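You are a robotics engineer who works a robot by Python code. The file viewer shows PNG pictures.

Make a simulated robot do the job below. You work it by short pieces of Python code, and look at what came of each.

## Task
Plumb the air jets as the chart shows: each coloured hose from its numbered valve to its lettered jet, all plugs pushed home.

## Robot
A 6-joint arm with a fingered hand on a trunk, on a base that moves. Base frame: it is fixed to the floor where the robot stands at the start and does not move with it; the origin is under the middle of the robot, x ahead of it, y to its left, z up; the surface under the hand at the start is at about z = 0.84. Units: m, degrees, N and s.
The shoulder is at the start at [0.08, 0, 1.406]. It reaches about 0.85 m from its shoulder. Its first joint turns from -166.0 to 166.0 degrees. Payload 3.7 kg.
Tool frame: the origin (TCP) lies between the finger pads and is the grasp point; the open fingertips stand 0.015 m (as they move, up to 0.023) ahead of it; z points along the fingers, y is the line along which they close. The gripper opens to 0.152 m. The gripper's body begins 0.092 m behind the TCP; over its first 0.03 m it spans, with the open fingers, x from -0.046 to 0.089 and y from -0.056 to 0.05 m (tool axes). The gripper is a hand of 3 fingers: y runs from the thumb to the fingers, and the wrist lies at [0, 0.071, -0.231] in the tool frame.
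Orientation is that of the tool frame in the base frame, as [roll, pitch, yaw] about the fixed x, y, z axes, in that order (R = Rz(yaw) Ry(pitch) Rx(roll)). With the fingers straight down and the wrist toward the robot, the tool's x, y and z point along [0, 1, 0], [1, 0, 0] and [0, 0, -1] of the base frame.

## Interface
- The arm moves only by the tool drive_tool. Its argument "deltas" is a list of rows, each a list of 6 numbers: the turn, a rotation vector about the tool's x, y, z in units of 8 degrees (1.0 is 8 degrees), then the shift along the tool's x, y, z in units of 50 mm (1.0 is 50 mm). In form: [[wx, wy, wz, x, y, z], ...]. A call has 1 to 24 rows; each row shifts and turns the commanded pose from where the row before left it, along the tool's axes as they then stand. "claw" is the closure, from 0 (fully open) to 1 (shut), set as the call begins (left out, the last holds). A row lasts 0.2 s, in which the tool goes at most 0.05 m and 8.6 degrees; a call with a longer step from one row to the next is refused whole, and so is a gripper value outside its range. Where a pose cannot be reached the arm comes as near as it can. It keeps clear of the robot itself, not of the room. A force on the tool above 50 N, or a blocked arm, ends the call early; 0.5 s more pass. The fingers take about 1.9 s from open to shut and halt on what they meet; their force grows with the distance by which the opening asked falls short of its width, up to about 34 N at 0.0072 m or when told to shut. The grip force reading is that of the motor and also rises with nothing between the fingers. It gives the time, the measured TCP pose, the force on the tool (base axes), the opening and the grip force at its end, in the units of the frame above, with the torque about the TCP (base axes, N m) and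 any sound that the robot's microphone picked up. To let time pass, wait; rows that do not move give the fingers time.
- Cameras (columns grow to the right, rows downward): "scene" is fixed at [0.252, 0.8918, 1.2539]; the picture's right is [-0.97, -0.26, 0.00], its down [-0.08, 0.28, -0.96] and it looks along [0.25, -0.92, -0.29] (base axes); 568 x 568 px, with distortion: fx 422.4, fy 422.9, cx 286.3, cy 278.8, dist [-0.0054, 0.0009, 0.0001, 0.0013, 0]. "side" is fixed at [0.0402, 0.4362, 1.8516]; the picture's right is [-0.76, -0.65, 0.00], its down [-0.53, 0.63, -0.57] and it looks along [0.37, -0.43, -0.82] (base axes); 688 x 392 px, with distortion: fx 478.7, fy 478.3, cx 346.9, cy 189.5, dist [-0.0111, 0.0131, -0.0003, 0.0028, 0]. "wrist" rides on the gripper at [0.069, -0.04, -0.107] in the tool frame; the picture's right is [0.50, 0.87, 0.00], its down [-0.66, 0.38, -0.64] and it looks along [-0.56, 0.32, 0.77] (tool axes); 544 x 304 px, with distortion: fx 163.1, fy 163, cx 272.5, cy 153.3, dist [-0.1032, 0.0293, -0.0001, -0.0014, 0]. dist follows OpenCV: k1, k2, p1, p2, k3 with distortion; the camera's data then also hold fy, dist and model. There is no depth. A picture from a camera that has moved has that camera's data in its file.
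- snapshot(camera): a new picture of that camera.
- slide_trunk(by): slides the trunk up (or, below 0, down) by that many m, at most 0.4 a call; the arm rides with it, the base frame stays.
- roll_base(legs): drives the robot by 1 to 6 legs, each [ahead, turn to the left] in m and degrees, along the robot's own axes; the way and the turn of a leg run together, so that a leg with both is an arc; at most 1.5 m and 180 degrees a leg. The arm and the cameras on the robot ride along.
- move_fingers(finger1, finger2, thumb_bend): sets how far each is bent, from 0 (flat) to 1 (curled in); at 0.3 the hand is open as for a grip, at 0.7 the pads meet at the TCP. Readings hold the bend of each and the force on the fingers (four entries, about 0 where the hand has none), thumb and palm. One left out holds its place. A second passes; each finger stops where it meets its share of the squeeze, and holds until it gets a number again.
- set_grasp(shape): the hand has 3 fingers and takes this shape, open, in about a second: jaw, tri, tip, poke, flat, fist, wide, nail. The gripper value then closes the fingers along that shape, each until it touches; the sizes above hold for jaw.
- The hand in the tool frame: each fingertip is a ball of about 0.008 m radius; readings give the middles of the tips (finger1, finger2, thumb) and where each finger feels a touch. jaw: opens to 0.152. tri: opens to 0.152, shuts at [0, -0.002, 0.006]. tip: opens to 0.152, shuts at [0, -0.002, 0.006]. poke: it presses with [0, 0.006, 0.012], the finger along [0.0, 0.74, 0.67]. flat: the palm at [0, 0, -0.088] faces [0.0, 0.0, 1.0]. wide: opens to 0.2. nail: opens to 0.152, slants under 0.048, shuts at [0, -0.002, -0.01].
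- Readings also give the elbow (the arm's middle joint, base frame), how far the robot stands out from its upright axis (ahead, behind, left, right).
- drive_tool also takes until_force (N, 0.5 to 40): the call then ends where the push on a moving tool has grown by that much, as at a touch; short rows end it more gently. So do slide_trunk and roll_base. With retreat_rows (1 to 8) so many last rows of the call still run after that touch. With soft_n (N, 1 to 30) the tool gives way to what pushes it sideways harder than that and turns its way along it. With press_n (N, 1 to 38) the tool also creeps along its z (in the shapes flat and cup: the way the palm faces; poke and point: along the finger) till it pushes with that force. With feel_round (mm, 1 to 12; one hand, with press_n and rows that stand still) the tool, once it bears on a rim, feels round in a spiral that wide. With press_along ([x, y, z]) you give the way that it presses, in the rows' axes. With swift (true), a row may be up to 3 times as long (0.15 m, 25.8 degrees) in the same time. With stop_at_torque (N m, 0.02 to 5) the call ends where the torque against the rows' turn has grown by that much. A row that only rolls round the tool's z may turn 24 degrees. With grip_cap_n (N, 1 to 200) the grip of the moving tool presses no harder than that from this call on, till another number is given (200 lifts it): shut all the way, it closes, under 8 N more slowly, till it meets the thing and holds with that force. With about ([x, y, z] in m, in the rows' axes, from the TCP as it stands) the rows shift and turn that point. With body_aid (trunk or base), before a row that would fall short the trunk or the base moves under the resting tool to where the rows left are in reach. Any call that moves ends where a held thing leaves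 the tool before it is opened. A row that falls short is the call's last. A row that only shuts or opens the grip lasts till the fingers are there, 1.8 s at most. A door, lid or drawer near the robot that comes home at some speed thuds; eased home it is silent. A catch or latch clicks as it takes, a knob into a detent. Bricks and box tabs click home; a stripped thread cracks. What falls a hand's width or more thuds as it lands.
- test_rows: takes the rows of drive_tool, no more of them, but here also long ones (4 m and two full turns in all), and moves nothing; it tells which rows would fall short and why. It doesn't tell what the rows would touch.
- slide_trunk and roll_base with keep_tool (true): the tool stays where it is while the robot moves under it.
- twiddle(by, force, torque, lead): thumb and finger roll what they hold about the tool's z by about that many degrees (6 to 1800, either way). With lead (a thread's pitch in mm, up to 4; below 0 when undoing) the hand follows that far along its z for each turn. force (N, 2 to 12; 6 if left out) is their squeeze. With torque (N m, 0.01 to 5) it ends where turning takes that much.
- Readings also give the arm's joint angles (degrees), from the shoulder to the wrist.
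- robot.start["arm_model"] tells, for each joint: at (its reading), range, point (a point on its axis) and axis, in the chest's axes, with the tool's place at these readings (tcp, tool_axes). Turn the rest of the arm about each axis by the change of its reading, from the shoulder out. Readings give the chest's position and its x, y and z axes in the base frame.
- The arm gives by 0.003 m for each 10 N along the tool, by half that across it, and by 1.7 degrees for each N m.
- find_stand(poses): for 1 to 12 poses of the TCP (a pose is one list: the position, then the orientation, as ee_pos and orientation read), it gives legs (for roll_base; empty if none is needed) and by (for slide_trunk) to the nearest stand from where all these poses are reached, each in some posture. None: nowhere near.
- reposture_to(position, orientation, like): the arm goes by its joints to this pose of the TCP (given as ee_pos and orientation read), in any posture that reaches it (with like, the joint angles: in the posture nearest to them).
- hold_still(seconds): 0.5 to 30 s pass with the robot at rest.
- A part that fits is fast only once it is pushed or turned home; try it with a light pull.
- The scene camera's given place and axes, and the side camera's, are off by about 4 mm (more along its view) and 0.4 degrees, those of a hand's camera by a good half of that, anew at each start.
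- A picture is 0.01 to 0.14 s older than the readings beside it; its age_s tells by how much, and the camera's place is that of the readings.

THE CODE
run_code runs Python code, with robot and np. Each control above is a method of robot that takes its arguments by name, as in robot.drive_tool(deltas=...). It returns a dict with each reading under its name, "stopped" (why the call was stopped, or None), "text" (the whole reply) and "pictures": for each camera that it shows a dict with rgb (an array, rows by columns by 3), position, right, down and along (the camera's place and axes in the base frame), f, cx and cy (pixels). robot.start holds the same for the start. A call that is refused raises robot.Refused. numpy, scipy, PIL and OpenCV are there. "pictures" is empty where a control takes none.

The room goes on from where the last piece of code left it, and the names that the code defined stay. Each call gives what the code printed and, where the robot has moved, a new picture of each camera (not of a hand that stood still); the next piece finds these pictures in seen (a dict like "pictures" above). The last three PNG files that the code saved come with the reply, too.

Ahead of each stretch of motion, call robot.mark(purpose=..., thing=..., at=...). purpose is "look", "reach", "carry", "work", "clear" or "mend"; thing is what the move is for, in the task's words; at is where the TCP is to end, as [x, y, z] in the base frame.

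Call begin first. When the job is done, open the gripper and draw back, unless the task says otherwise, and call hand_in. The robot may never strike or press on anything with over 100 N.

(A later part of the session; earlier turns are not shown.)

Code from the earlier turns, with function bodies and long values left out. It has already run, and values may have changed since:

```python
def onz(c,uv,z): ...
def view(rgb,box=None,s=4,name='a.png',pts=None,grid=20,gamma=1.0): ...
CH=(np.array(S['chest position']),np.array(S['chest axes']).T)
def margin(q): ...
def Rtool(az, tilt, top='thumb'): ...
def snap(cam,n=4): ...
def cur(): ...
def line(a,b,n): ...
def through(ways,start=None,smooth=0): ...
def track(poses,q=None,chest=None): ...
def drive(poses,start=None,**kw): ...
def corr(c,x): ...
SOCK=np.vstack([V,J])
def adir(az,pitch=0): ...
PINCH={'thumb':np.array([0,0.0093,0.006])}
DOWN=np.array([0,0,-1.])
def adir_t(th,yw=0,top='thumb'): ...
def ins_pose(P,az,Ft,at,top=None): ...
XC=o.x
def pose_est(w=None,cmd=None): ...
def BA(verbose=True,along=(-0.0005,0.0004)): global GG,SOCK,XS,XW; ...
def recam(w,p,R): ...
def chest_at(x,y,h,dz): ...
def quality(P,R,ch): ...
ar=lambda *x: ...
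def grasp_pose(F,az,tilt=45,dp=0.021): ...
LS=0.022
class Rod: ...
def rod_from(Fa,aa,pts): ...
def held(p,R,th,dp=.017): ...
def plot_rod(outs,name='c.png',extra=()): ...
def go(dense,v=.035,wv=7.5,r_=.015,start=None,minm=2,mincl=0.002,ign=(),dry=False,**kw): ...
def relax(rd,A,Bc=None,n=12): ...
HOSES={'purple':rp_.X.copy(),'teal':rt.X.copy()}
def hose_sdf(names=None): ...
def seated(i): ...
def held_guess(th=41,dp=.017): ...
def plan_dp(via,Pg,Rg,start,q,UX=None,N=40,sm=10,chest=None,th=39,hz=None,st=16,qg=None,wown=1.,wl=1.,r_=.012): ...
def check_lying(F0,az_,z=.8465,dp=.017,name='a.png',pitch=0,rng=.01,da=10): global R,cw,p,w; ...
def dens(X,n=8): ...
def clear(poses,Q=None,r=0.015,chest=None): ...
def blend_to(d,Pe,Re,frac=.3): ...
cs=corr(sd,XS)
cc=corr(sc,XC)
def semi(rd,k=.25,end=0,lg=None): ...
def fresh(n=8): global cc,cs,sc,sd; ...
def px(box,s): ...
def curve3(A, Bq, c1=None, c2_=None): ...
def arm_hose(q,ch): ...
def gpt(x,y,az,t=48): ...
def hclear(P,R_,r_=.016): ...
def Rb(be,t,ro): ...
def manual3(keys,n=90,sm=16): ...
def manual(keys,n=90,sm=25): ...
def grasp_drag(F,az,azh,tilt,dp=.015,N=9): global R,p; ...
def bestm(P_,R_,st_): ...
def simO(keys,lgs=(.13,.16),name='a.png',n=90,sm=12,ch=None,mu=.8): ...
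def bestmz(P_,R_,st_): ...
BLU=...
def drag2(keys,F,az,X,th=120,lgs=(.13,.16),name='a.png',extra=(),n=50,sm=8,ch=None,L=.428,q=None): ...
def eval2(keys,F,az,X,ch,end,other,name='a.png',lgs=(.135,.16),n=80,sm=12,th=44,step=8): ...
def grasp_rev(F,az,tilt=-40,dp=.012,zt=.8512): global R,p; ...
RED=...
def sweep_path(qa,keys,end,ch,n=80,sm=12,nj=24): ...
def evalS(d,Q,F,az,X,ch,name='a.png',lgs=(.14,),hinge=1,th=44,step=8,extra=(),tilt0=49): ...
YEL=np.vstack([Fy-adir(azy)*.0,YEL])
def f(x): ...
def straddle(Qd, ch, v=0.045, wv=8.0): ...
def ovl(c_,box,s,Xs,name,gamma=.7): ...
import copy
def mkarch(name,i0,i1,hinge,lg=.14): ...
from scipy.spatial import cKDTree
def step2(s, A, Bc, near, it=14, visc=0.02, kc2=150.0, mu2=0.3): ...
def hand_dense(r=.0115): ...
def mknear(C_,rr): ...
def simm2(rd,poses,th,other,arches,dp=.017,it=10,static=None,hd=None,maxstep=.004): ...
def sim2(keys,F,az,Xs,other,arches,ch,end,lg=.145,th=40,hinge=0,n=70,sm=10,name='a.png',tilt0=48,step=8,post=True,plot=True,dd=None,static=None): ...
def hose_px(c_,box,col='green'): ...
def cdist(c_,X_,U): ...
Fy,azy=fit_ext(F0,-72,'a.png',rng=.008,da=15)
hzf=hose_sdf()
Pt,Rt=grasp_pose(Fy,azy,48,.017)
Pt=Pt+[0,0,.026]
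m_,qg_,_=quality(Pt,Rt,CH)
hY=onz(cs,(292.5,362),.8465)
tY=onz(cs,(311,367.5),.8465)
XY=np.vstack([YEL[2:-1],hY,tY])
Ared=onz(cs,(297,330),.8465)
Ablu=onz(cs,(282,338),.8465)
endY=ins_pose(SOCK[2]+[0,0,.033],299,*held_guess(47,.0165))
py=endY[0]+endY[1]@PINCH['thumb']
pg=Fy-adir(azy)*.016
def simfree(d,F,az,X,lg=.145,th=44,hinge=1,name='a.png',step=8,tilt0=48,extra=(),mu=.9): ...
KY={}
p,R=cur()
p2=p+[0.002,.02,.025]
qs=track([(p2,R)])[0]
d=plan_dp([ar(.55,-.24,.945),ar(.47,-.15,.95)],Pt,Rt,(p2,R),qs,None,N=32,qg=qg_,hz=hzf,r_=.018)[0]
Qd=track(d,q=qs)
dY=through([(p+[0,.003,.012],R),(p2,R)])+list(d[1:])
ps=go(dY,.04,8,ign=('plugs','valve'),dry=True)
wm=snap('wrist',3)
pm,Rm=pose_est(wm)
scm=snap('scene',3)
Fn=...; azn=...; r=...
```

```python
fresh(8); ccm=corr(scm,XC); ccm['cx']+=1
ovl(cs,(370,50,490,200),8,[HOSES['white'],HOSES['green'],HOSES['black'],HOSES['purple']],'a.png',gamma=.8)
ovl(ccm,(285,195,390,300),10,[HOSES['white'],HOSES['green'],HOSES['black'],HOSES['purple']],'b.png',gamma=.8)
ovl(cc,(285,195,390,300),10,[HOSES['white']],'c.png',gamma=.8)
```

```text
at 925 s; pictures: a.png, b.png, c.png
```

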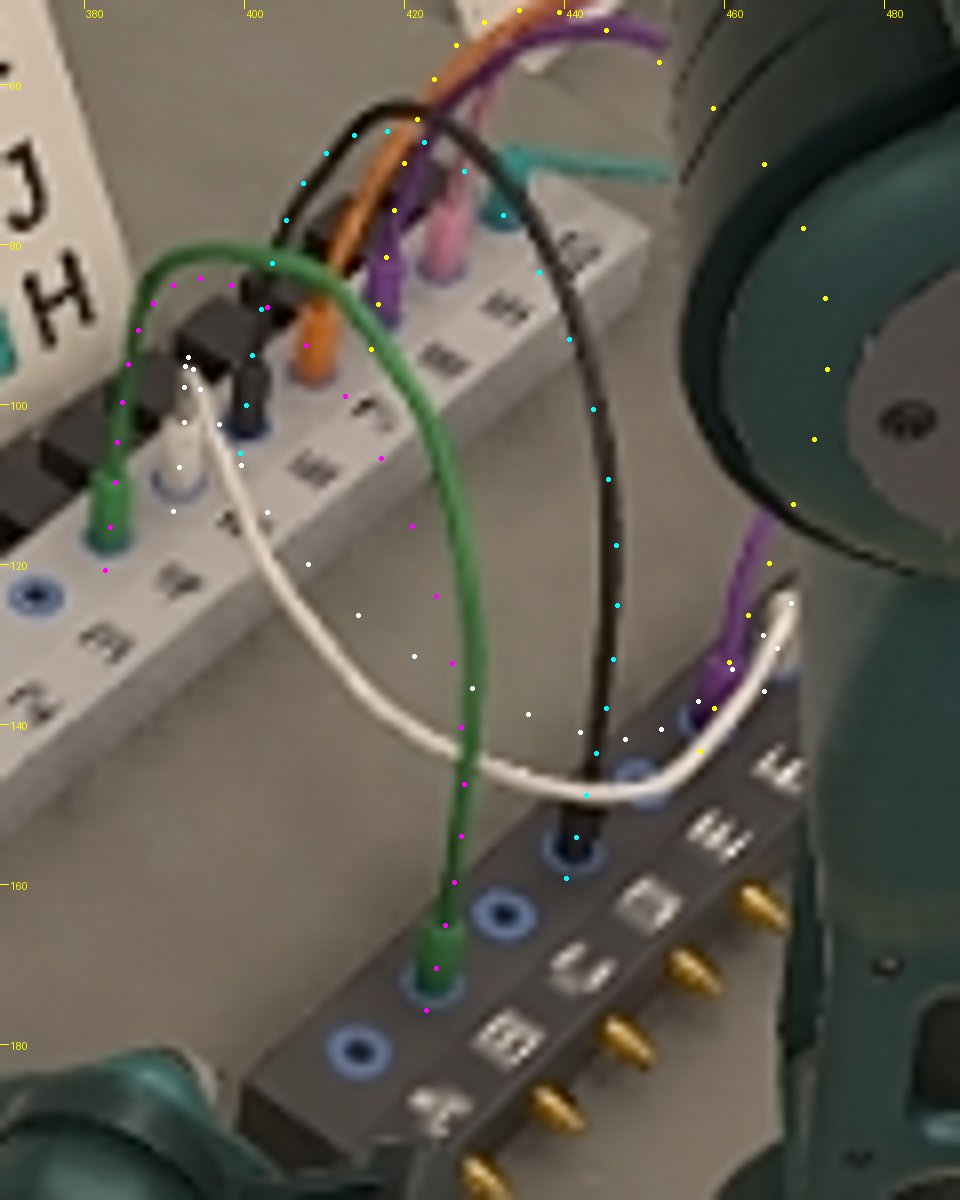

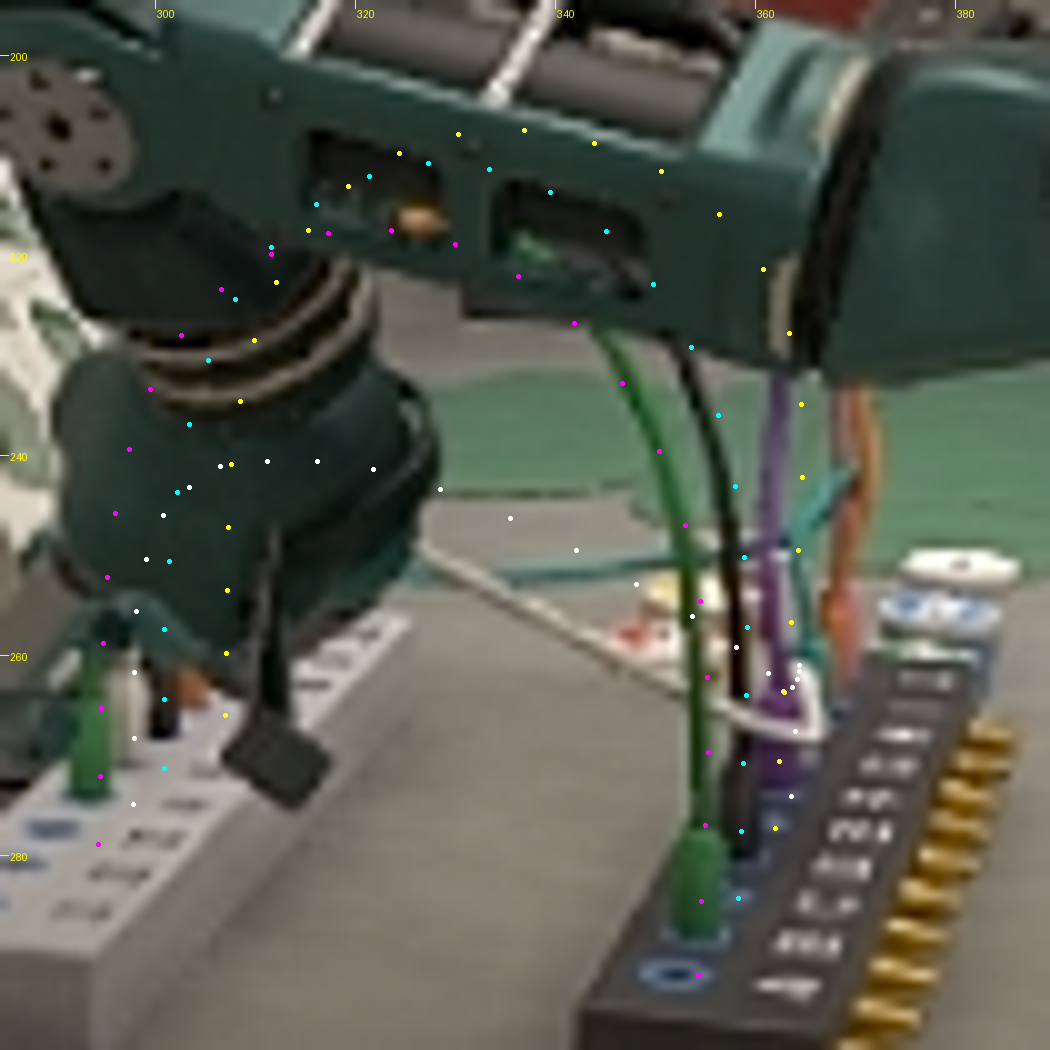

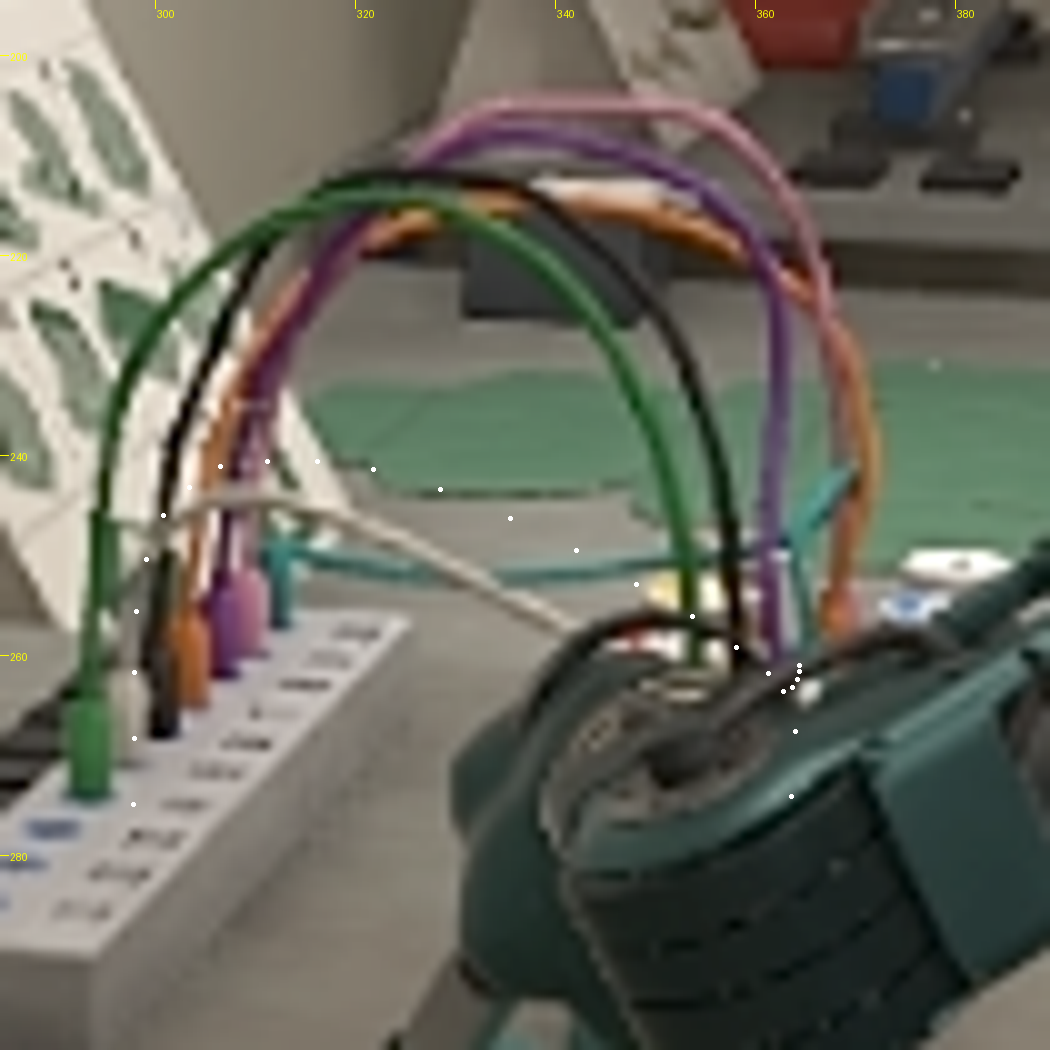

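```python
f1=px((370,50),8); f2=px((285,195),10)
As=[f1(*u) for u in [(205,410),(235,490),(265,565),(310,640),(370,705),(440,745),(520,775),(590,793),(650,790),(700,755),(750,690)]]
Bs=[f2(*u) for u in [(135,600),(160,530),(215,500),(280,500),(350,515),(430,555),(520,600),(620,655),(720,705),(780,728),(815,735),(815,700),(800,670)]]
Wc=curve3(As,Bs); print(np.round(Wc,3))
Wp=np.vstack([SOCK[4]+[0,0,.045],Wc,SOCK[16]+[0,0,.029],SOCK[16]-[0,0,.015]]); Xw=rod_from(SOCK[4],DOWN,Wp); print(np.linalg.norm(np.diff(Xw,axis=0),axis=1).sum()-4*LS)
def upright(i0,i1,hinge,lg=.16,L=.437):
    a,b=SOCK[i0],SOCK[i1]; t=np.linspace(0,np.pi,12)[1:-1]; P=a+(b-a)*((1-np.cos(t))/2)[:,None]+np.outer(.06+.13*np.sin(t),[0,0,1])
    rd=Rod(rod_from(a,DOWN,np.vstack([P,b+[0,0,.029],b-[0,0,.015]])),lg,.15,.9,L); semi(rd,.0001,hinge); relax(rd,seated(i0),seated(i1),6); return rd
rG=upright(11,3,1); rK=upright(13,5,1); rP=upright(7,15,1)
HOSES['green']=rG.X.copy(); HOSES['black']=rK.X.copy(); HOSES['white']=Xw; hzf=hose_sdf()
ovl(cs,(370,50,490,200),8,[HOSES['white'],HOSES['green'],HOSES['black']],'a.png',gamma=.8)
ovl(cc,(285,195,390,300),10,[HOSES['white'],HOSES['green'],HOSES['black']],'b.png',gamma=.8)
```

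```text
[[ 0.515 -0.317  0.973]
 [ 0.484 -0.291  0.978]
 [ 0.46  -0.273  0.976]
 [ 0.435 -0.264  0.968]
 [ 0.411 -0.263  0.958]
 [ 0.391 -0.274  0.944]
 [ 0.369 -0.292  0.929]
 [ 0.353 -0.309  0.918]
 [ 0.339 -0.321  0.92 ]
 [ 0.34  -0.35   0.911]
 [ 0.344 -0.393  0.9  ]]
0.4340693632132402
at 925 s; pictures: a.png, b.png
```

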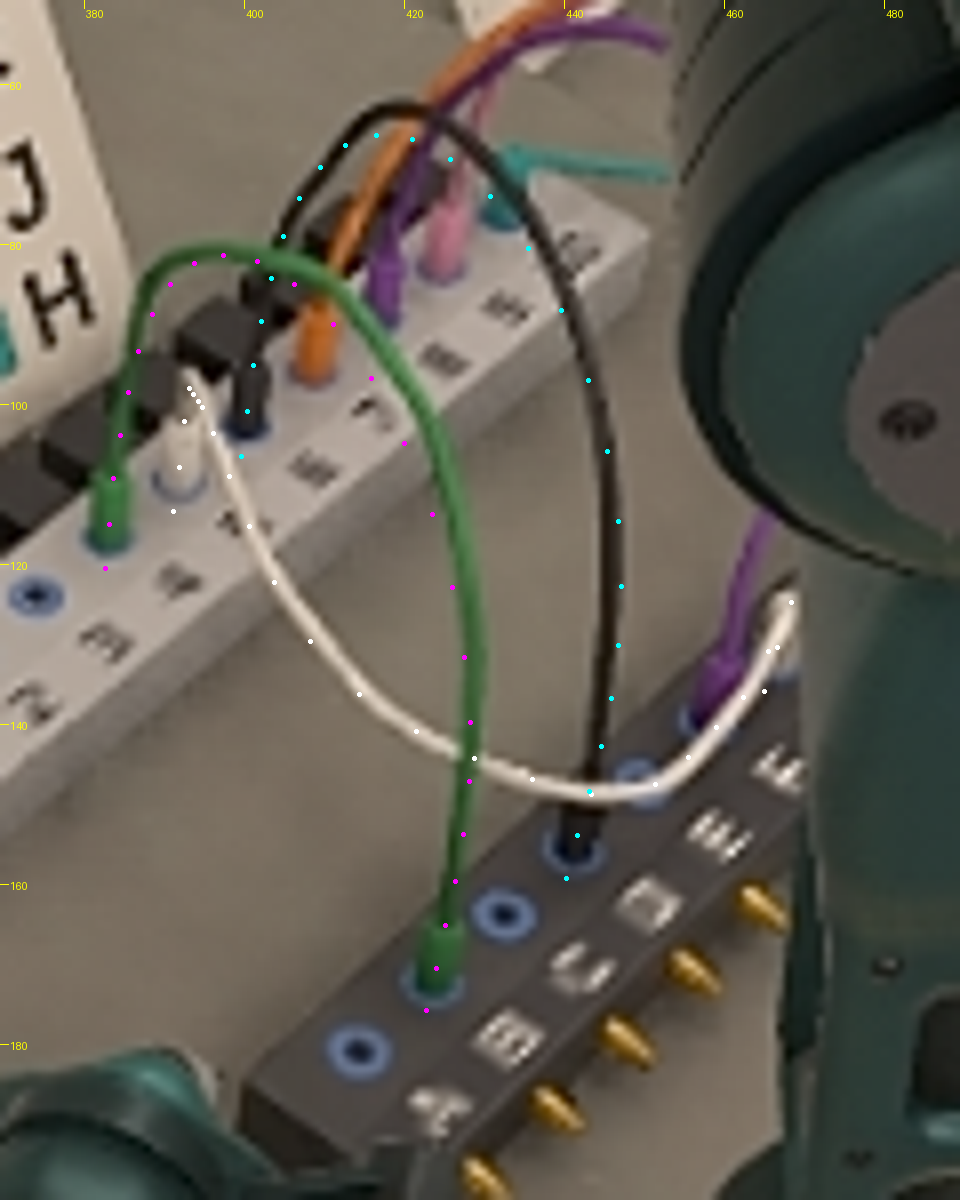

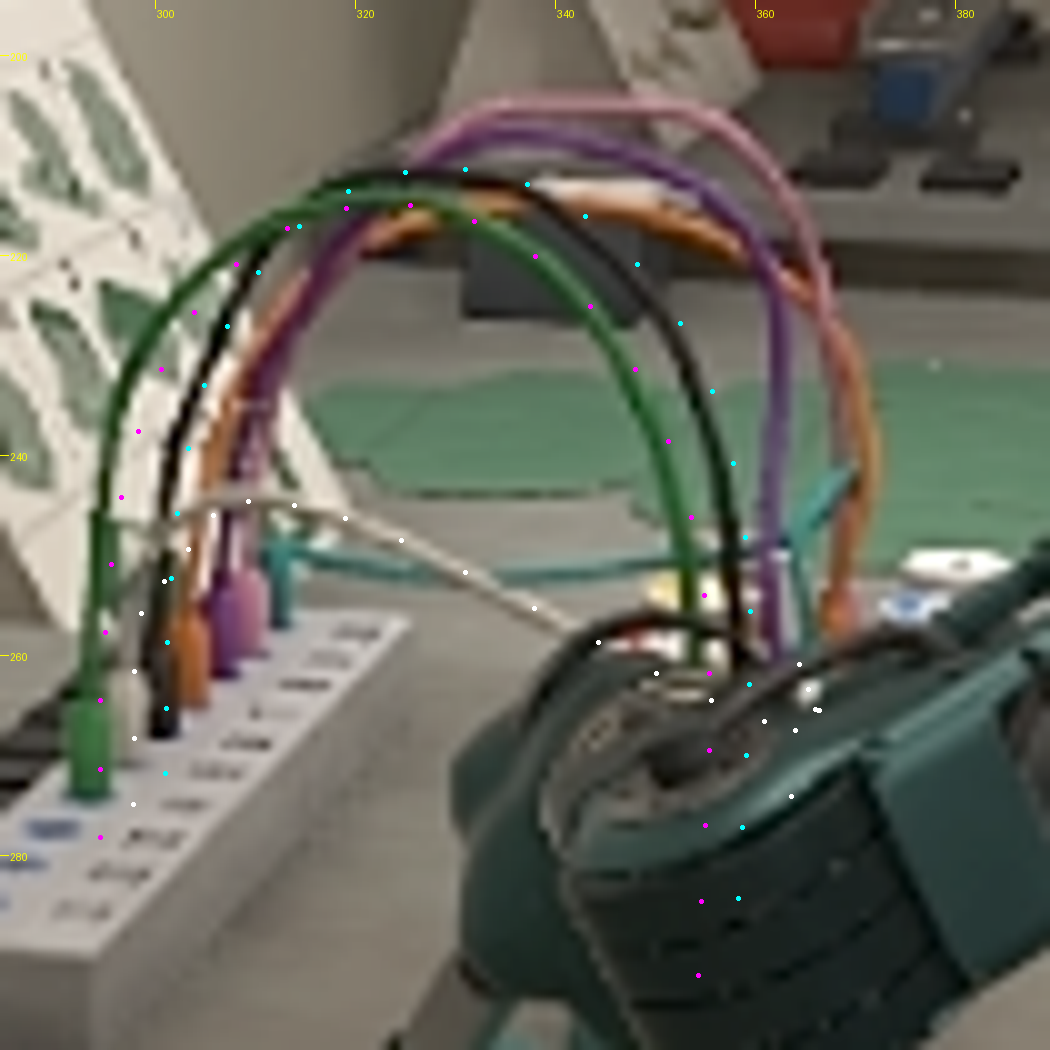

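```python
endE=ins_pose(SOCK[14]+[0,0,.033],229,*held_guess(42,.016)); pE=endE[0]+endE[1]@PINCH['thumb']
def keysE(F_,az_,lag=15,zt=.985,rr=.25):
    pg=F_-adir(az_)*.016; c=SOCK[2]*[1,1,0]; K=[(pg,az_,46),(pg+[0,0,.03],az_,46),(pg-adir(az_)*.03+[0,0,.085],az_,40)]
    a1=(az_+150)/2
    for a,r_,z,t in ((a1,.31,zt-.01,22),(150,.275,zt,0),(168,rr,zt,-18),(184,rr-.01,zt,-32)): K.append((c+adir(a)*r_+[0,0,z],max(az_,a-lag),t))
    K+=[(c+adir(195)*.228+[0,0,.968],198,-43),(pE+[0,0,.02],220,-47),(pE,229,-48)]
    return K
def pathq(d,ch):
    qe=quality(*d[-1],ch)[1]
    if qe is None: return -99,None
    Q=track(d[::-1],q=qe,chest=ch)[::-1]
    if np.isnan(Q).any(): return -50,Q
    cl=clear(d,Q,.016,ch).get('column',(.06,))[0]
    return min(min(margin(x) for x in Q),cl*500,Q[:,2].min()-20),Q
for az_ in (92,106):
    F_=SOCK[2]+adir(az_)*.405; F_[2]=.8465; d=blend_to(manual(keysE(F_,az_),n=50,sm=5),*endE,.1); print('tail',np.round(F_,3),az_)
    for bx in (.12,.06,0.,-.05):
        print(bx,'  '.join('y%.2f:%3d/%s'%(by,pathq(d[8:],chest_at(bx,by,-20,.066))[0],bestmz(*gpt(F_[0],F_[1],az_,46),(bx,by,-20))) for by in (0.02,-.06,-.14,-.22)))
```

```text
tail [0.544 0.111 0.846] 92
0.12 y0.02:-45/  9[-0.15,+0.02]  y-0.06:-40/ 20[-0.15,+0.02]  y-0.14:-31/ 31[-0.12,+0.02]  y-0.22:-48/ 33[-0.12,+0.02]
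0.06 y0.02:-42/  9[-0.19,-0.05]  y-0.06:-38/ 19[-0.19,-0.01]  y-0.14:-31/ 30[-0.15,-0.01]  y-0.22:-22/ 27[-0.15,-0.05]
0.0 y0.02:-50/ 10[-0.22,-0.12]  y-0.06:-36/ 19[-0.22,-0.08]  y-0.14:-31/ 28[-0.19,-0.08]  y-0.22:-50/ 22[-0.19,-0.12]
-0.05 y0.02:-50/ 11[-0.29,-0.19]  y-0.06:-50/ 19[-0.26,-0.15]  y-0.14:-50/ 25[-0.26,-0.15]  y-0.22:-50/ 15[-0.22,-0.19]
tail [0.446 0.095 0.846] 106
0.12 y0.02:-46/-25[]  y-0.06:-41/  9[+0.02,+0.07]  y-0.14:-31/ 18[-0.12,+0.07]  y-0.22:-49/ 30[-0.08,+0.02]
0.06 y0.02:-42/  1[]  y-0.06:-39/  7[-0.01,+0.02]  y-0.14:-31/ 17[-0.12,+0.02]  y-0.22:-22/ 27[-0.12,-0.01]
0.0 y0.02:-38/-30[]  y-0.06:-36/  5[-0.08,-0.05]  y-0.14:-31/ 15[-0.15,-0.05]  y-0.22:-24/ 24[-0.15,-0.05]
-0.05 y0.02:-50/-36[]  y-0.06:-50/  7[-0.15,-0.08]  y-0.14:-50/ 14[-0.19,-0.08]  y-0.22:-50/ 21[-0.19,-0.12]
at 925 s; pictures: none, as the robot has not moved
```

```python
F_=SOCK[2]+adir(106)*.405; F_[2]=.8465; d=blend_to(manual(keysE(F_,106),n=50,sm=5),*endE,.1)
for st_ in ((.12,-.06,-20),(.06,-.18,-20),(0.,-.18,-20)):
    m,Q=pathq(d,chest_at(*st_,.066)); print(st_); 
    for i in range(0,50,5): print('  ',np.round(d[i][0],3),np.round(Q[i]),clear([d[i]],Q[i:i+1],.016,chest_at(*st_,.066)).get('column') if not np.isnan(Q[i]).any() else '')
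```

```text
(0.12, -0.06, -20)
   [0.451 0.08  0.857] [ -13.   17.   35.   72. -105.   49.] None
   [0.455 0.063 0.92 ] [ -11.    7.   70.   76. -112.   72.] None
   [0.431 0.023 0.955] [  -7.    1.   91.   73. -121.   83.] None
   [ 0.387 -0.023  0.975] [  -0.   -5.  108.   69. -132.   85.] None
   [ 0.35  -0.077  0.987] [   5.   -8.  119.   59. -146.   76.] None
   [ 0.322 -0.138  0.991] [  11.  -12.  129.   28. -156.   38.] (0.0521, 0, 16)
   [ 0.308 -0.205  0.991] [  24.  -16.  135.   -9. -147.  -17.] (0.0348, 0, 16)
   [ 0.307 -0.274  0.988] [  46.  -15.  133.  -14. -128.  -55.] (0.0501, 0, 16)
   [ 0.316 -0.329  0.979] [  61.   -7.  121.   -3. -115.  -84.] None
   [ 0.336 -0.36   0.956] [  62.    5.  101.    4. -107. -109.] None
(0.06, -0.18, -20)
   [0.451 0.08  0.857] [nan nan nan nan nan nan] 
   [0.455 0.063 0.92 ] [-31.  20.  51.  81. -93.  70.] None
   [0.431 0.023 0.955] [-28.  11.  79.  74. -99.  87.] None
   [ 0.387 -0.023  0.975] [ -26.    3.   99.   68. -109.   95.] None
   [ 0.35  -0.077  0.987] [ -24.   -2.  113.   62. -123.   94.] None
   [ 0.322 -0.138  0.991] [ -22.   -7.  124.   49. -137.   81.] None
   [ 0.308 -0.205  0.991] [ -17.  -14.  134.   24. -142.   46.] (0.039, 0, 16)
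   [ 0.307 -0.274  0.988] [   2.  -23.  139.   -1. -131.   -4.] (-0.0126, 0, 16)
   [ 0.316 -0.329  0.979] [  31.  -22.  134.   -3. -113.  -54.] (0.0053, 0, 16)
   [ 0.336 -0.36   0.956] [  43.  -11.  118.    4. -106.  -90.] None
(0.0, -0.18, -20)
   [0.451 0.08  0.857] [nan nan nan nan nan nan] 
   [0.455 0.063 0.92 ] [nan nan nan nan nan nan] 
   [0.431 0.023 0.955] [-27.  22.  61.  73. -99.  81.] None
   [ 0.387 -0.023  0.975] [ -25.   13.   86.   68. -109.   91.] None
   [ 0.35  -0.077  0.987] [ -23.    8.  101.   60. -122.   92.] None
   [ 0.322 -0.138  0.991] [ -22.    3.  114.   48. -136.   80.] None
   [ 0.308 -0.205  0.991] [ -18.   -4.  124.   25. -143.   48.] None
   [ 0.307 -0.274  0.988] [  -4.  -12.  131.    1. -134.    4.] (0.049, 0, 16)
   [ 0.316 -0.329  0.979] [  18.  -14.  128.   -2. -116.  -41.] (0.0394, 0, 16)
   [ 0.336 -0.36   0.956] [  31.   -6.  113.    4. -106.  -78.] None
at 925 s; pictures: none, as the robot has not moved
```

```python
c_=SOCK[2]*[1,1,0]
azs=(60,80,100,120,140,160,180,200,220,240)
for st_ in ((.12,-.06,-20),(.12,-.06,20),(.03,-.03,-20),(.0,-.10,0),(-.08,-.10,0)):
    print(st_,azs); ch_=chest_at(*st_,.066)
    for a,r_ in ((115,.26),(135,.25),(155,.25),(172,.25),(186,.245)):
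        P_=c_+adir(a)*r_+[0,0,.98]
        print('  ',a,np.round(P_[:2],2),['%3d'%quality(P_-Rtool(z,-48)@PINCH['thumb'],Rtool(z,-48),ch_)[0] for z in azs])
```

```text
(0.12, -0.06, -20) (60, 80, 100, 120, 140, 160, 180, 200, 220, 240)
   115 [ 0.45 -0.06] ['  1', '  0', '  1', '  4', '  8', '  7', '-14', '-21', ' -6', '  6']
   135 [ 0.38 -0.12] ['-99', '  0', '  3', '  8', ' -1', '-26', '-56', '-27', ' -4', '  3']
   155 [ 0.33 -0.19] ['  1', '  2', '-15', '-32', '-69', '  8', ' 11', '  7', '  2', '-99']
   172 [ 0.31 -0.26] ['  4', '-14', '-37', '-38', '  9', ' 13', '  6', '  2', '  0', '-99']
   186 [ 0.31 -0.32] ['  5', '  2', '-11', ' -3', ' 15', '  9', '  4', '  2', '  1', '  1']
(0.12, -0.06, 20) (60, 80, 100, 120, 140, 160, 180, 200, 220, 240)
   115 [ 0.45 -0.06] ['  0', '  1', '  2', '  6', ' -5', '-21', '-15', '  6', '  8', '  4']
   135 [ 0.38 -0.12] ['  0', '  2', ' -1', '-25', '-41', ' -3', ' 11', ' 10', '  4', '  1']
   155 [ 0.33 -0.19] ['  3', '  0', '-18', ' -9', ' 10', ' 12', '  8', '  3', '  0', '-99']
   172 [ 0.31 -0.26] ['  5', ' 11', ' 14', ' 13', ' 15', '  9', '  4', '  2', '  1', '  1']
   186 [ 0.31 -0.32] ['  6', ' 10', ' 14', ' 14', ' 11', '  7', '  4', '  3', '  4', '  5']
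(0.03, -0.03, -20) (60, 80, 100, 120, 140, 160, 180, 200, 220, 240)
   115 [ 0.45 -0.06] ['  8', '  6', '  5', '  6', '  8', ' 12', ' 13', ' 12', '  8', '  6']
   135 [ 0.38 -0.12] ['  2', '  2', '  4', '  7', '  6', ' -9', ' -9', '  7', '  6', '  3']
   155 [ 0.33 -0.19] ['  1', '  3', '  7', ' -4', '-21', '-17', '  2', '  7', '  3', '  1']
   172 [ 0.31 -0.26] ['  3', '  6', ' 10', ' -4', ' -3', ' 12', '  8', '  4', '  2', '  2']
   186 [ 0.31 -0.32] ['  5', '  7', ' 10', ' 13', ' 13', ' 10', '  7', '  5', '  5', '  6']
(0.0, -0.1, 0) (60, 80, 100, 120, 140, 160, 180, 200, 220, 240)
   115 [ 0.45 -0.06] [' 12', '  9', '  7', '  7', '  8', ' 11', ' 12', ' 12', ' 10', '  8']
   135 [ 0.38 -0.12] ['  4', '  3', '  3', '  5', '  9', '  3', ' -2', '  9', '  8', '  5']
   155 [ 0.33 -0.19] ['  1', '  2', '  5', '  7', '-12', '-17', ' -1', '  9', '  5', '  2']
   172 [ 0.31 -0.26] ['  2', '  4', '  8', '  0', ' -5', '  7', ' 10', '  6', '  3', '  2']
   186 [ 0.31 -0.32] ['  4', '  6', '  9', ' 13', ' 14', ' 12', '  8', '  5', '  4', '  4']
(-0.08, -0.1, 0) (60, 80, 100, 120, 140, 160, 180, 200, 220, 240)
   115 [ 0.45 -0.06] ['-99', ' 22', ' 16', ' 13', ' 12', ' 13', ' 13', ' 13', ' 12', ' 12']
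   135 [ 0.38 -0.12] [' 12', '  9', '  8', '  8', '  9', ' 12', ' 12', ' 11', '  9', '  8']
   155 [ 0.33 -0.19] ['  6', '  5', '  6', '  8', ' 11', ' 13', ' 12', '  9', '  7', '  5']
   172 [ 0.31 -0.26] ['  6', '  6', '  7', ' 10', ' 12', ' 13', ' 10', '  8', '  6', '  6']
   186 [ 0.31 -0.32] ['  8', '  8', '  9', ' 11', ' 12', ' 12', ' 10', '  8', '  8', '  9']
at 925 s; pictures: none, as the robot has not moved
```

```python
def arch(name,i0,i1,hinge,lg=.16,L=.437):
    rd=Rod(HOSES[name].copy(),lg,.15,.9,L); semi(rd,.0001,hinge); return [rd,seated(i0),seated(i1)]
HOSES['purple']=rP.X.copy(); hzf=hose_sdf()
ARS=[arch('green',11,3,1),arch('black',13,5,1),arch('purple',7,15,1,.17),arch('white',4,16,1,.135,.434)]
def tail_shape(i,F_,az_,lg=.15):
    a=np.degrees(np.arctan2(*(F_-SOCK[i])[1::-1]))
    Xa=np.array([SOCK[i]+[0,0,.06],SOCK[i]+adir(a)*.05+[0,0,.085],SOCK[i]+adir(a)*.15+[0,0,.06],F_-adir(az_)*.12+[0,0,.02],F_-adir(az_)*.029,F_+adir(az_)*.015])
    rd=Rod(rod_from(SOCK[i],DOWN,Xa),lg,.15,.9,.437); semi(rd,.0001,1); relax(rd,seated(i),(F_,adir(az_)),10); return rd.X.copy()
def keysE(F_,az_,lag=25,zt=.99):
    pg=F_-adir(az_)*.016; K=[(pg,az_,46),(pg+[0,0,.03],az_,46),(c_+adir(az_)*.355+[0,0,.93],az_-3,30),(c_+adir(az_+3)*.30+[0,0,.97],az_-8,0),(c_+adir(az_+12)*.265+[0,0,zt-.005],az_-8,-25)]
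    for a,r_,t in ((135,.255,-40),(155,.25,-46),(172,.25,-48),(186,.245,-48)): K.append((c_+adir(a)*r_+[0,0,zt],max(az_-8,a-lag),t))
    K+=[(c_+adir(196)*.235+[0,0,zt-.012],185,-48),(pE+[-.006,0,.028],215,-48),(pE,229,-48)]
    return K
F_=SOCK[2]+adir(104)*.41; F_[2]=.8465; Xt=tail_shape(2,F_,104); chE=chest_at(-.07,-.12,-10,.066)
def sim3(K,F_,az_,Xt,i0,ARS,ch,end,lg=.15,name='a.png',n=80,step=10,th=42,sm=8):
    d=blend_to(manual(K,n=n,sm=sm),*end,.08); qe=quality(*d[-1],ch)[1]; Qr=track(d[::-1],q=qe,chest=ch)[::-1]
    print('margins',np.round([margin(x) for x in Qr[::6]]),clear(d[10:],Qr[10:],.016,ch) if not np.isnan(Qr[10:]).any() else '')
    rd=Rod(Xt[::-1].copy(),lg,.15,.9,.437); semi(rd,.0001,0); ar_=copy.deepcopy(ARS)
    fin=[(d[-1][0]-[0,0,.033*k/4],d[-1][1]) for k in range(1,5)]
    o=simm2(rd,d+fin+[fin[-1]]*6,th,seated(i0),ar_)
    for x in o[::step]+[o[-1]]:
        X_=x[2]; print('  ',np.round(x[0],3),'mid',np.round(X_[12],3),'n4',np.round((X_[4]-x[0])@x[1]*1000).astype(int),[np.round(a[12,1:],2).tolist() for a in x[3]])
    if name: plot_rod(o[::8]+[o[-1]],name,extra=o[-1][3]+[o[-1][2]])
    return d,o,rd,ar_
for lag,nm in ((25,'a.png'),(50,'b.png')):
    d,o,rd,ar_=sim3(keysE(F_,104,lag),F_,104,Xt,2,ARS,chE,endE,name=nm)
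```

```text
margins [nan nan 26. 20. 13.  6.  2.  2.  7. 11. 11. 10. 14. 20.] 
   [0.463 0.088 0.857] mid [ 0.514 -0.124  0.914] n4 [  0  41 -37] [[-0.29, 1.07], [-0.36, 1.07], [-0.44, 1.07], [-0.27, 0.96]]
   [0.47  0.056 0.934] mid [ 0.498 -0.155  1.014] n4 [ -7  39 -37] [[-0.29, 1.07], [-0.36, 1.07], [-0.44, 1.07], [-0.27, 0.96]]
   [ 0.464 -0.005  0.978] mid [ 0.525 -0.198  1.073] n4 [  7  48 -30] [[-0.29, 1.07], [-0.36, 1.07], [-0.44, 1.07], [-0.27, 0.96]]
   [ 0.413 -0.07   0.989] mid [ 0.581 -0.179  1.059] n4 [ 38  35 -11] [[-0.29, 1.07], [-0.36, 1.07], [-0.44, 1.07], [-0.27, 0.96]]
   [ 0.351 -0.138  0.99 ] mid [ 0.545 -0.18   1.062] n4 [38 35 -9] [[-0.29, 1.07], [-0.36, 1.07], [-0.44, 1.07], [-0.27, 0.96]]
   [ 0.311 -0.222  0.989] mid [ 0.506 -0.191  1.061] n4 [39 35 -8] [[-0.29, 1.07], [-0.36, 1.07], [-0.44, 1.07], [-0.27, 0.96]]
   [ 0.306 -0.312  0.988] mid [ 0.474 -0.213  1.06 ] n4 [39 35 -8] [[-0.29, 1.07], [-0.36, 1.07], [-0.44, 1.07], [-0.27, 0.96]]
   [ 0.328 -0.362  0.967] mid [ 0.457 -0.221  1.049] n4 [36 41 -1] [[-0.29, 1.07], [-0.36, 1.07], [-0.44, 1.07], [-0.27, 0.96]]
   [ 0.348 -0.367  0.914] mid [ 0.437 -0.223  1.028] n4 [29 49  0] [[-0.3, 1.07], [-0.36, 1.07], [-0.48, 1.06], [-0.27, 0.96]]
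   [ 0.348 -0.367  0.89 ] mid [ 0.426 -0.223  1.011] n4 [30 47  0] [[-0.32, 1.06], [-0.36, 1.07], [-0.5, 1.05], [-0.27, 0.92]]
margins [nan nan 24. 18. 11.  5.  2.  3.  6. 10. 12. 11. 13. 20.] 
   [0.463 0.088 0.857] mid [ 0.514 -0.124  0.914] n4 [  0  41 -37] [[-0.29, 1.07], [-0.36, 1.07], [-0.44, 1.07], [-0.27, 0.96]]
   [0.47  0.051 0.939] mid [ 0.499 -0.159  1.021] n4 [ -7  39 -37] [[-0.29, 1.07], [-0.36, 1.07], [-0.44, 1.07], [-0.27, 0.96]]
   [ 0.458 -0.017  0.982] mid [ 0.543 -0.199  1.077] n4 [ 15  48 -26] [[-0.29, 1.07], [-0.36, 1.07], [-0.44, 1.07], [-0.27, 0.96]]
   [ 0.396 -0.085  0.99 ] mid [ 0.565 -0.187  1.069] n4 [ 37  34 -16] [[-0.29, 1.07], [-0.36, 1.07], [-0.44, 1.07], [-0.27, 0.96]]
   [ 0.338 -0.164  0.99 ] mid [ 0.525 -0.203  1.077] n4 [ 35  34 -20] [[-0.29, 1.07], [-0.36, 1.07], [-0.44, 1.07], [-0.27, 0.96]]
   [ 0.307 -0.258  0.989] mid [ 0.493 -0.222  1.077] n4 [ 35  34 -20] [[-0.29, 1.07], [-0.36, 1.07], [-0.44, 1.07], [-0.27, 0.96]]
   [ 0.311 -0.329  0.985] mid [ 0.473 -0.229  1.069] n4 [ 37  34 -15] [[-0.29, 1.07], [-0.36, 1.07], [-0.44, 1.07], [-0.27, 0.96]]
   [ 0.327 -0.361  0.969] mid [ 0.457 -0.221  1.05 ] n4 [36 40 -1] [[-0.29, 1.07], [-0.36, 1.07], [-0.44, 1.07], [-0.27, 0.96]]
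   [ 0.348 -0.367  0.914] mid [ 0.438 -0.231  1.037] n4 [27 50 -4] [[-0.31, 1.07], [-0.36, 1.07], [-0.48, 1.06], [-0.27, 0.96]]
   [ 0.348 -0.367  0.89 ] mid [ 0.427 -0.227  1.016] n4 [30 48 -3] [[-0.33, 1.06], [-0.36, 1.07], [-0.5, 1.05], [-0.27, 0.92]]
at 925 s; pictures: a.png, b.png
```

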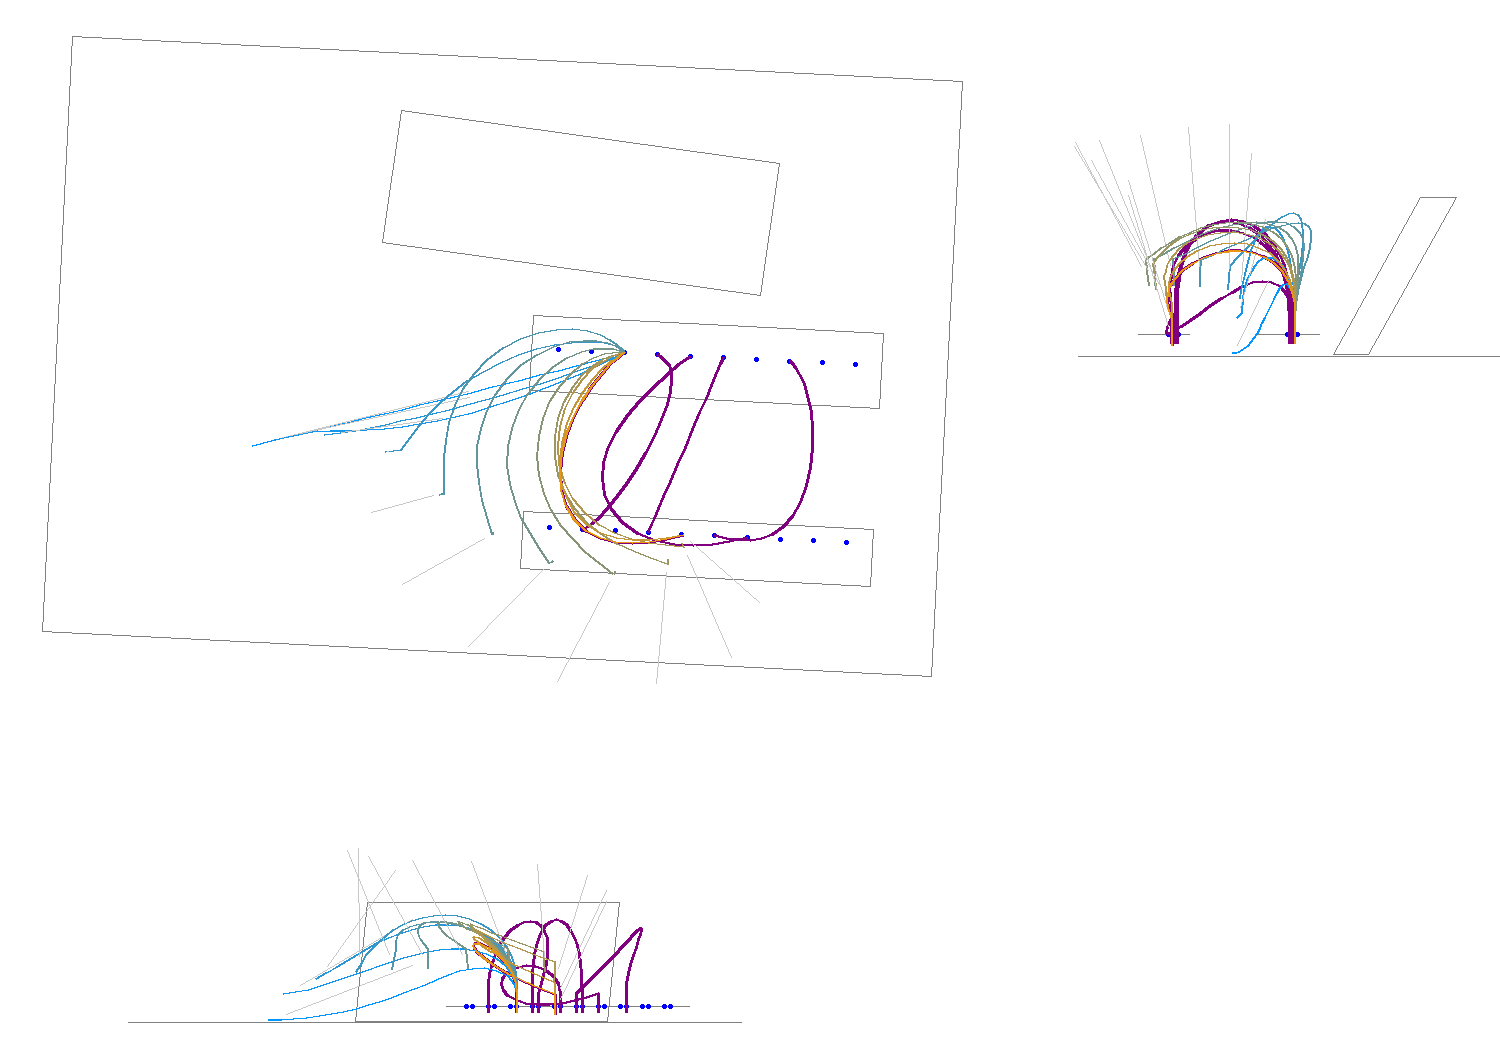

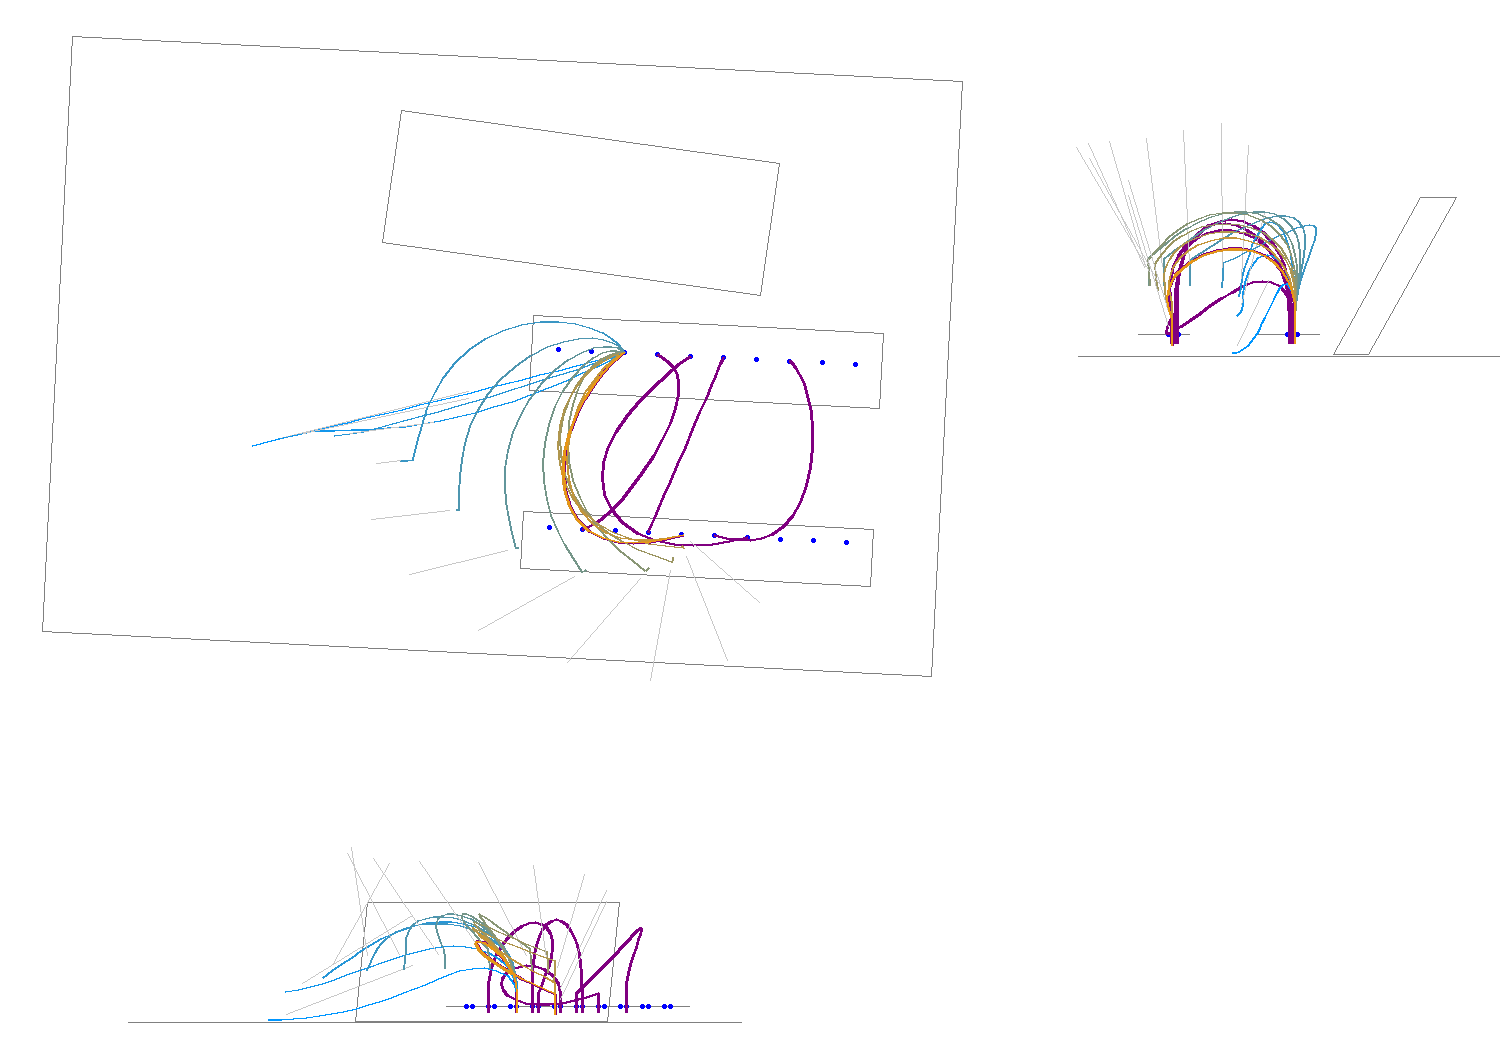

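```python
pg=Fn-adir(azn)*.016
def ky(top,azt,mid,az2=-60):
    return [(pg,azn,48),(pg+[.006,-.004,.03],-73,50),(ar(.445,-.14,.95),-68,54),(ar(.535,-.11,1.07),-56,60),((ar(.535,-.11,1.07)+top)/2+[.01,-.01,.005],(azt-56)/2,63),(top,azt,62),(mid,az2,44),(ar(.612,-.245,1.07),-67,4),(ar(.57,-.287,.978),-65,-31),(ar(.559,-.293,.945),-61,-42),(py,-61,-43)]
for top,azt,mid in ((ar(.68,0,1.2),-32,ar(.665,-.13,1.17)),(ar(.70,.03,1.2),-27,ar(.68,-.12,1.17)),(ar(.72,.04,1.23),-24,ar(.69,-.11,1.18)),(ar(.72,.08,1.23),-18,ar(.69,-.10,1.18))):
    d=blend_to(manual(ky(top,azt,mid),n=100,sm=12),*endY,.1); o=simfree(d,Fn,azn,XY,name='a.png')
    Q=track(d[:75]); print('   margins',np.round([margin(x) for x in Q[::5]]),'q5',np.round(Q[::5,4]),'q3min',np.nanmin(Q[:,2]).round())
```

```text
0.145 kap [0, 4, 6, 7, 8, 9, 10, 12, 14, 15, 18, 19, 20, 19] side [-1, 0, 0, 0, 0, 0, 0, 0, 0, 0, 0, 0, -3, -5] tail [0.472 0.081 0.847] az 104 plug az 104 red gap 0.026
   margins [10. 11. 15. 20. 24. 30. 36. 35. 34. 32. 32. 32. 35. 37. 32.] q5 [-105. -104. -100.  -95.  -91.  -85.  -79.  -73.  -67.  -63.  -60.  -64.  -72.  -78.  -83.] q3min 71.0
0.145 kap [0, 4, 6, 7, 8, 9, 10, 12, 13, 15, 17, 19, 20, 18] side [-1, 0, 0, 0, 0, 0, 0, 0, 1, 0, 0, -1, -4, -6] tail [0.483 0.083 0.847] az 102 plug az 102 red gap 0.026
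   margins [10. 11. 16. 21. 26. 32. 37. 35. 35. 34. 34. 35. 38. 37. 32.] q5 [-105. -104.  -99.  -94.  -89.  -83.  -77.  -71.  -65.  -60.  -57.  -62.  -70.  -78.  -83.] q3min 71.0
0.145 kap [0, 4, 6, 7, 8, 9, 11, 13, 14, 15, 17, 19, 20, 18] side [-1, 0, 0, 0, 0, 0, 0, 0, 0, 0, 0, -1, -4, -6] tail [0.496 0.086 0.847] az 100 plug az 99 red gap 0.026
   margins [10. 11. 16. 21. 27. 33. 35. 34. 33. 32. 33. 35. 38. 37. 32.] q5 [-105. -104.  -99.  -94.  -88.  -82.  -75.  -68.  -62.  -57.  -54.  -60.  -70.  -78.  -83.] q3min 71.0
0.145 kap [0, 5, 6, 8, 9, 10, 11, 13, 14, 15, 17, 19, 20, 18] side [-1, 0, 0, 0, 0, 0, 0, 0, 0, 0, 0, -1, -4, -7] tail [0.501 0.087 0.847] az 100 plug az 98 red gap 0.026
   margins [10. 12. 17. 22. 28. 35. 35. 33. 32. 32. 33. 35. 38. 37. 32.] q5 [-105. -103.  -98.  -93.  -87.  -80.  -73.  -66.  -60.  -55.  -53.  -59.  -69.  -78.  -83.] q3min 71.0
at 925 s; pictures: a.png
```

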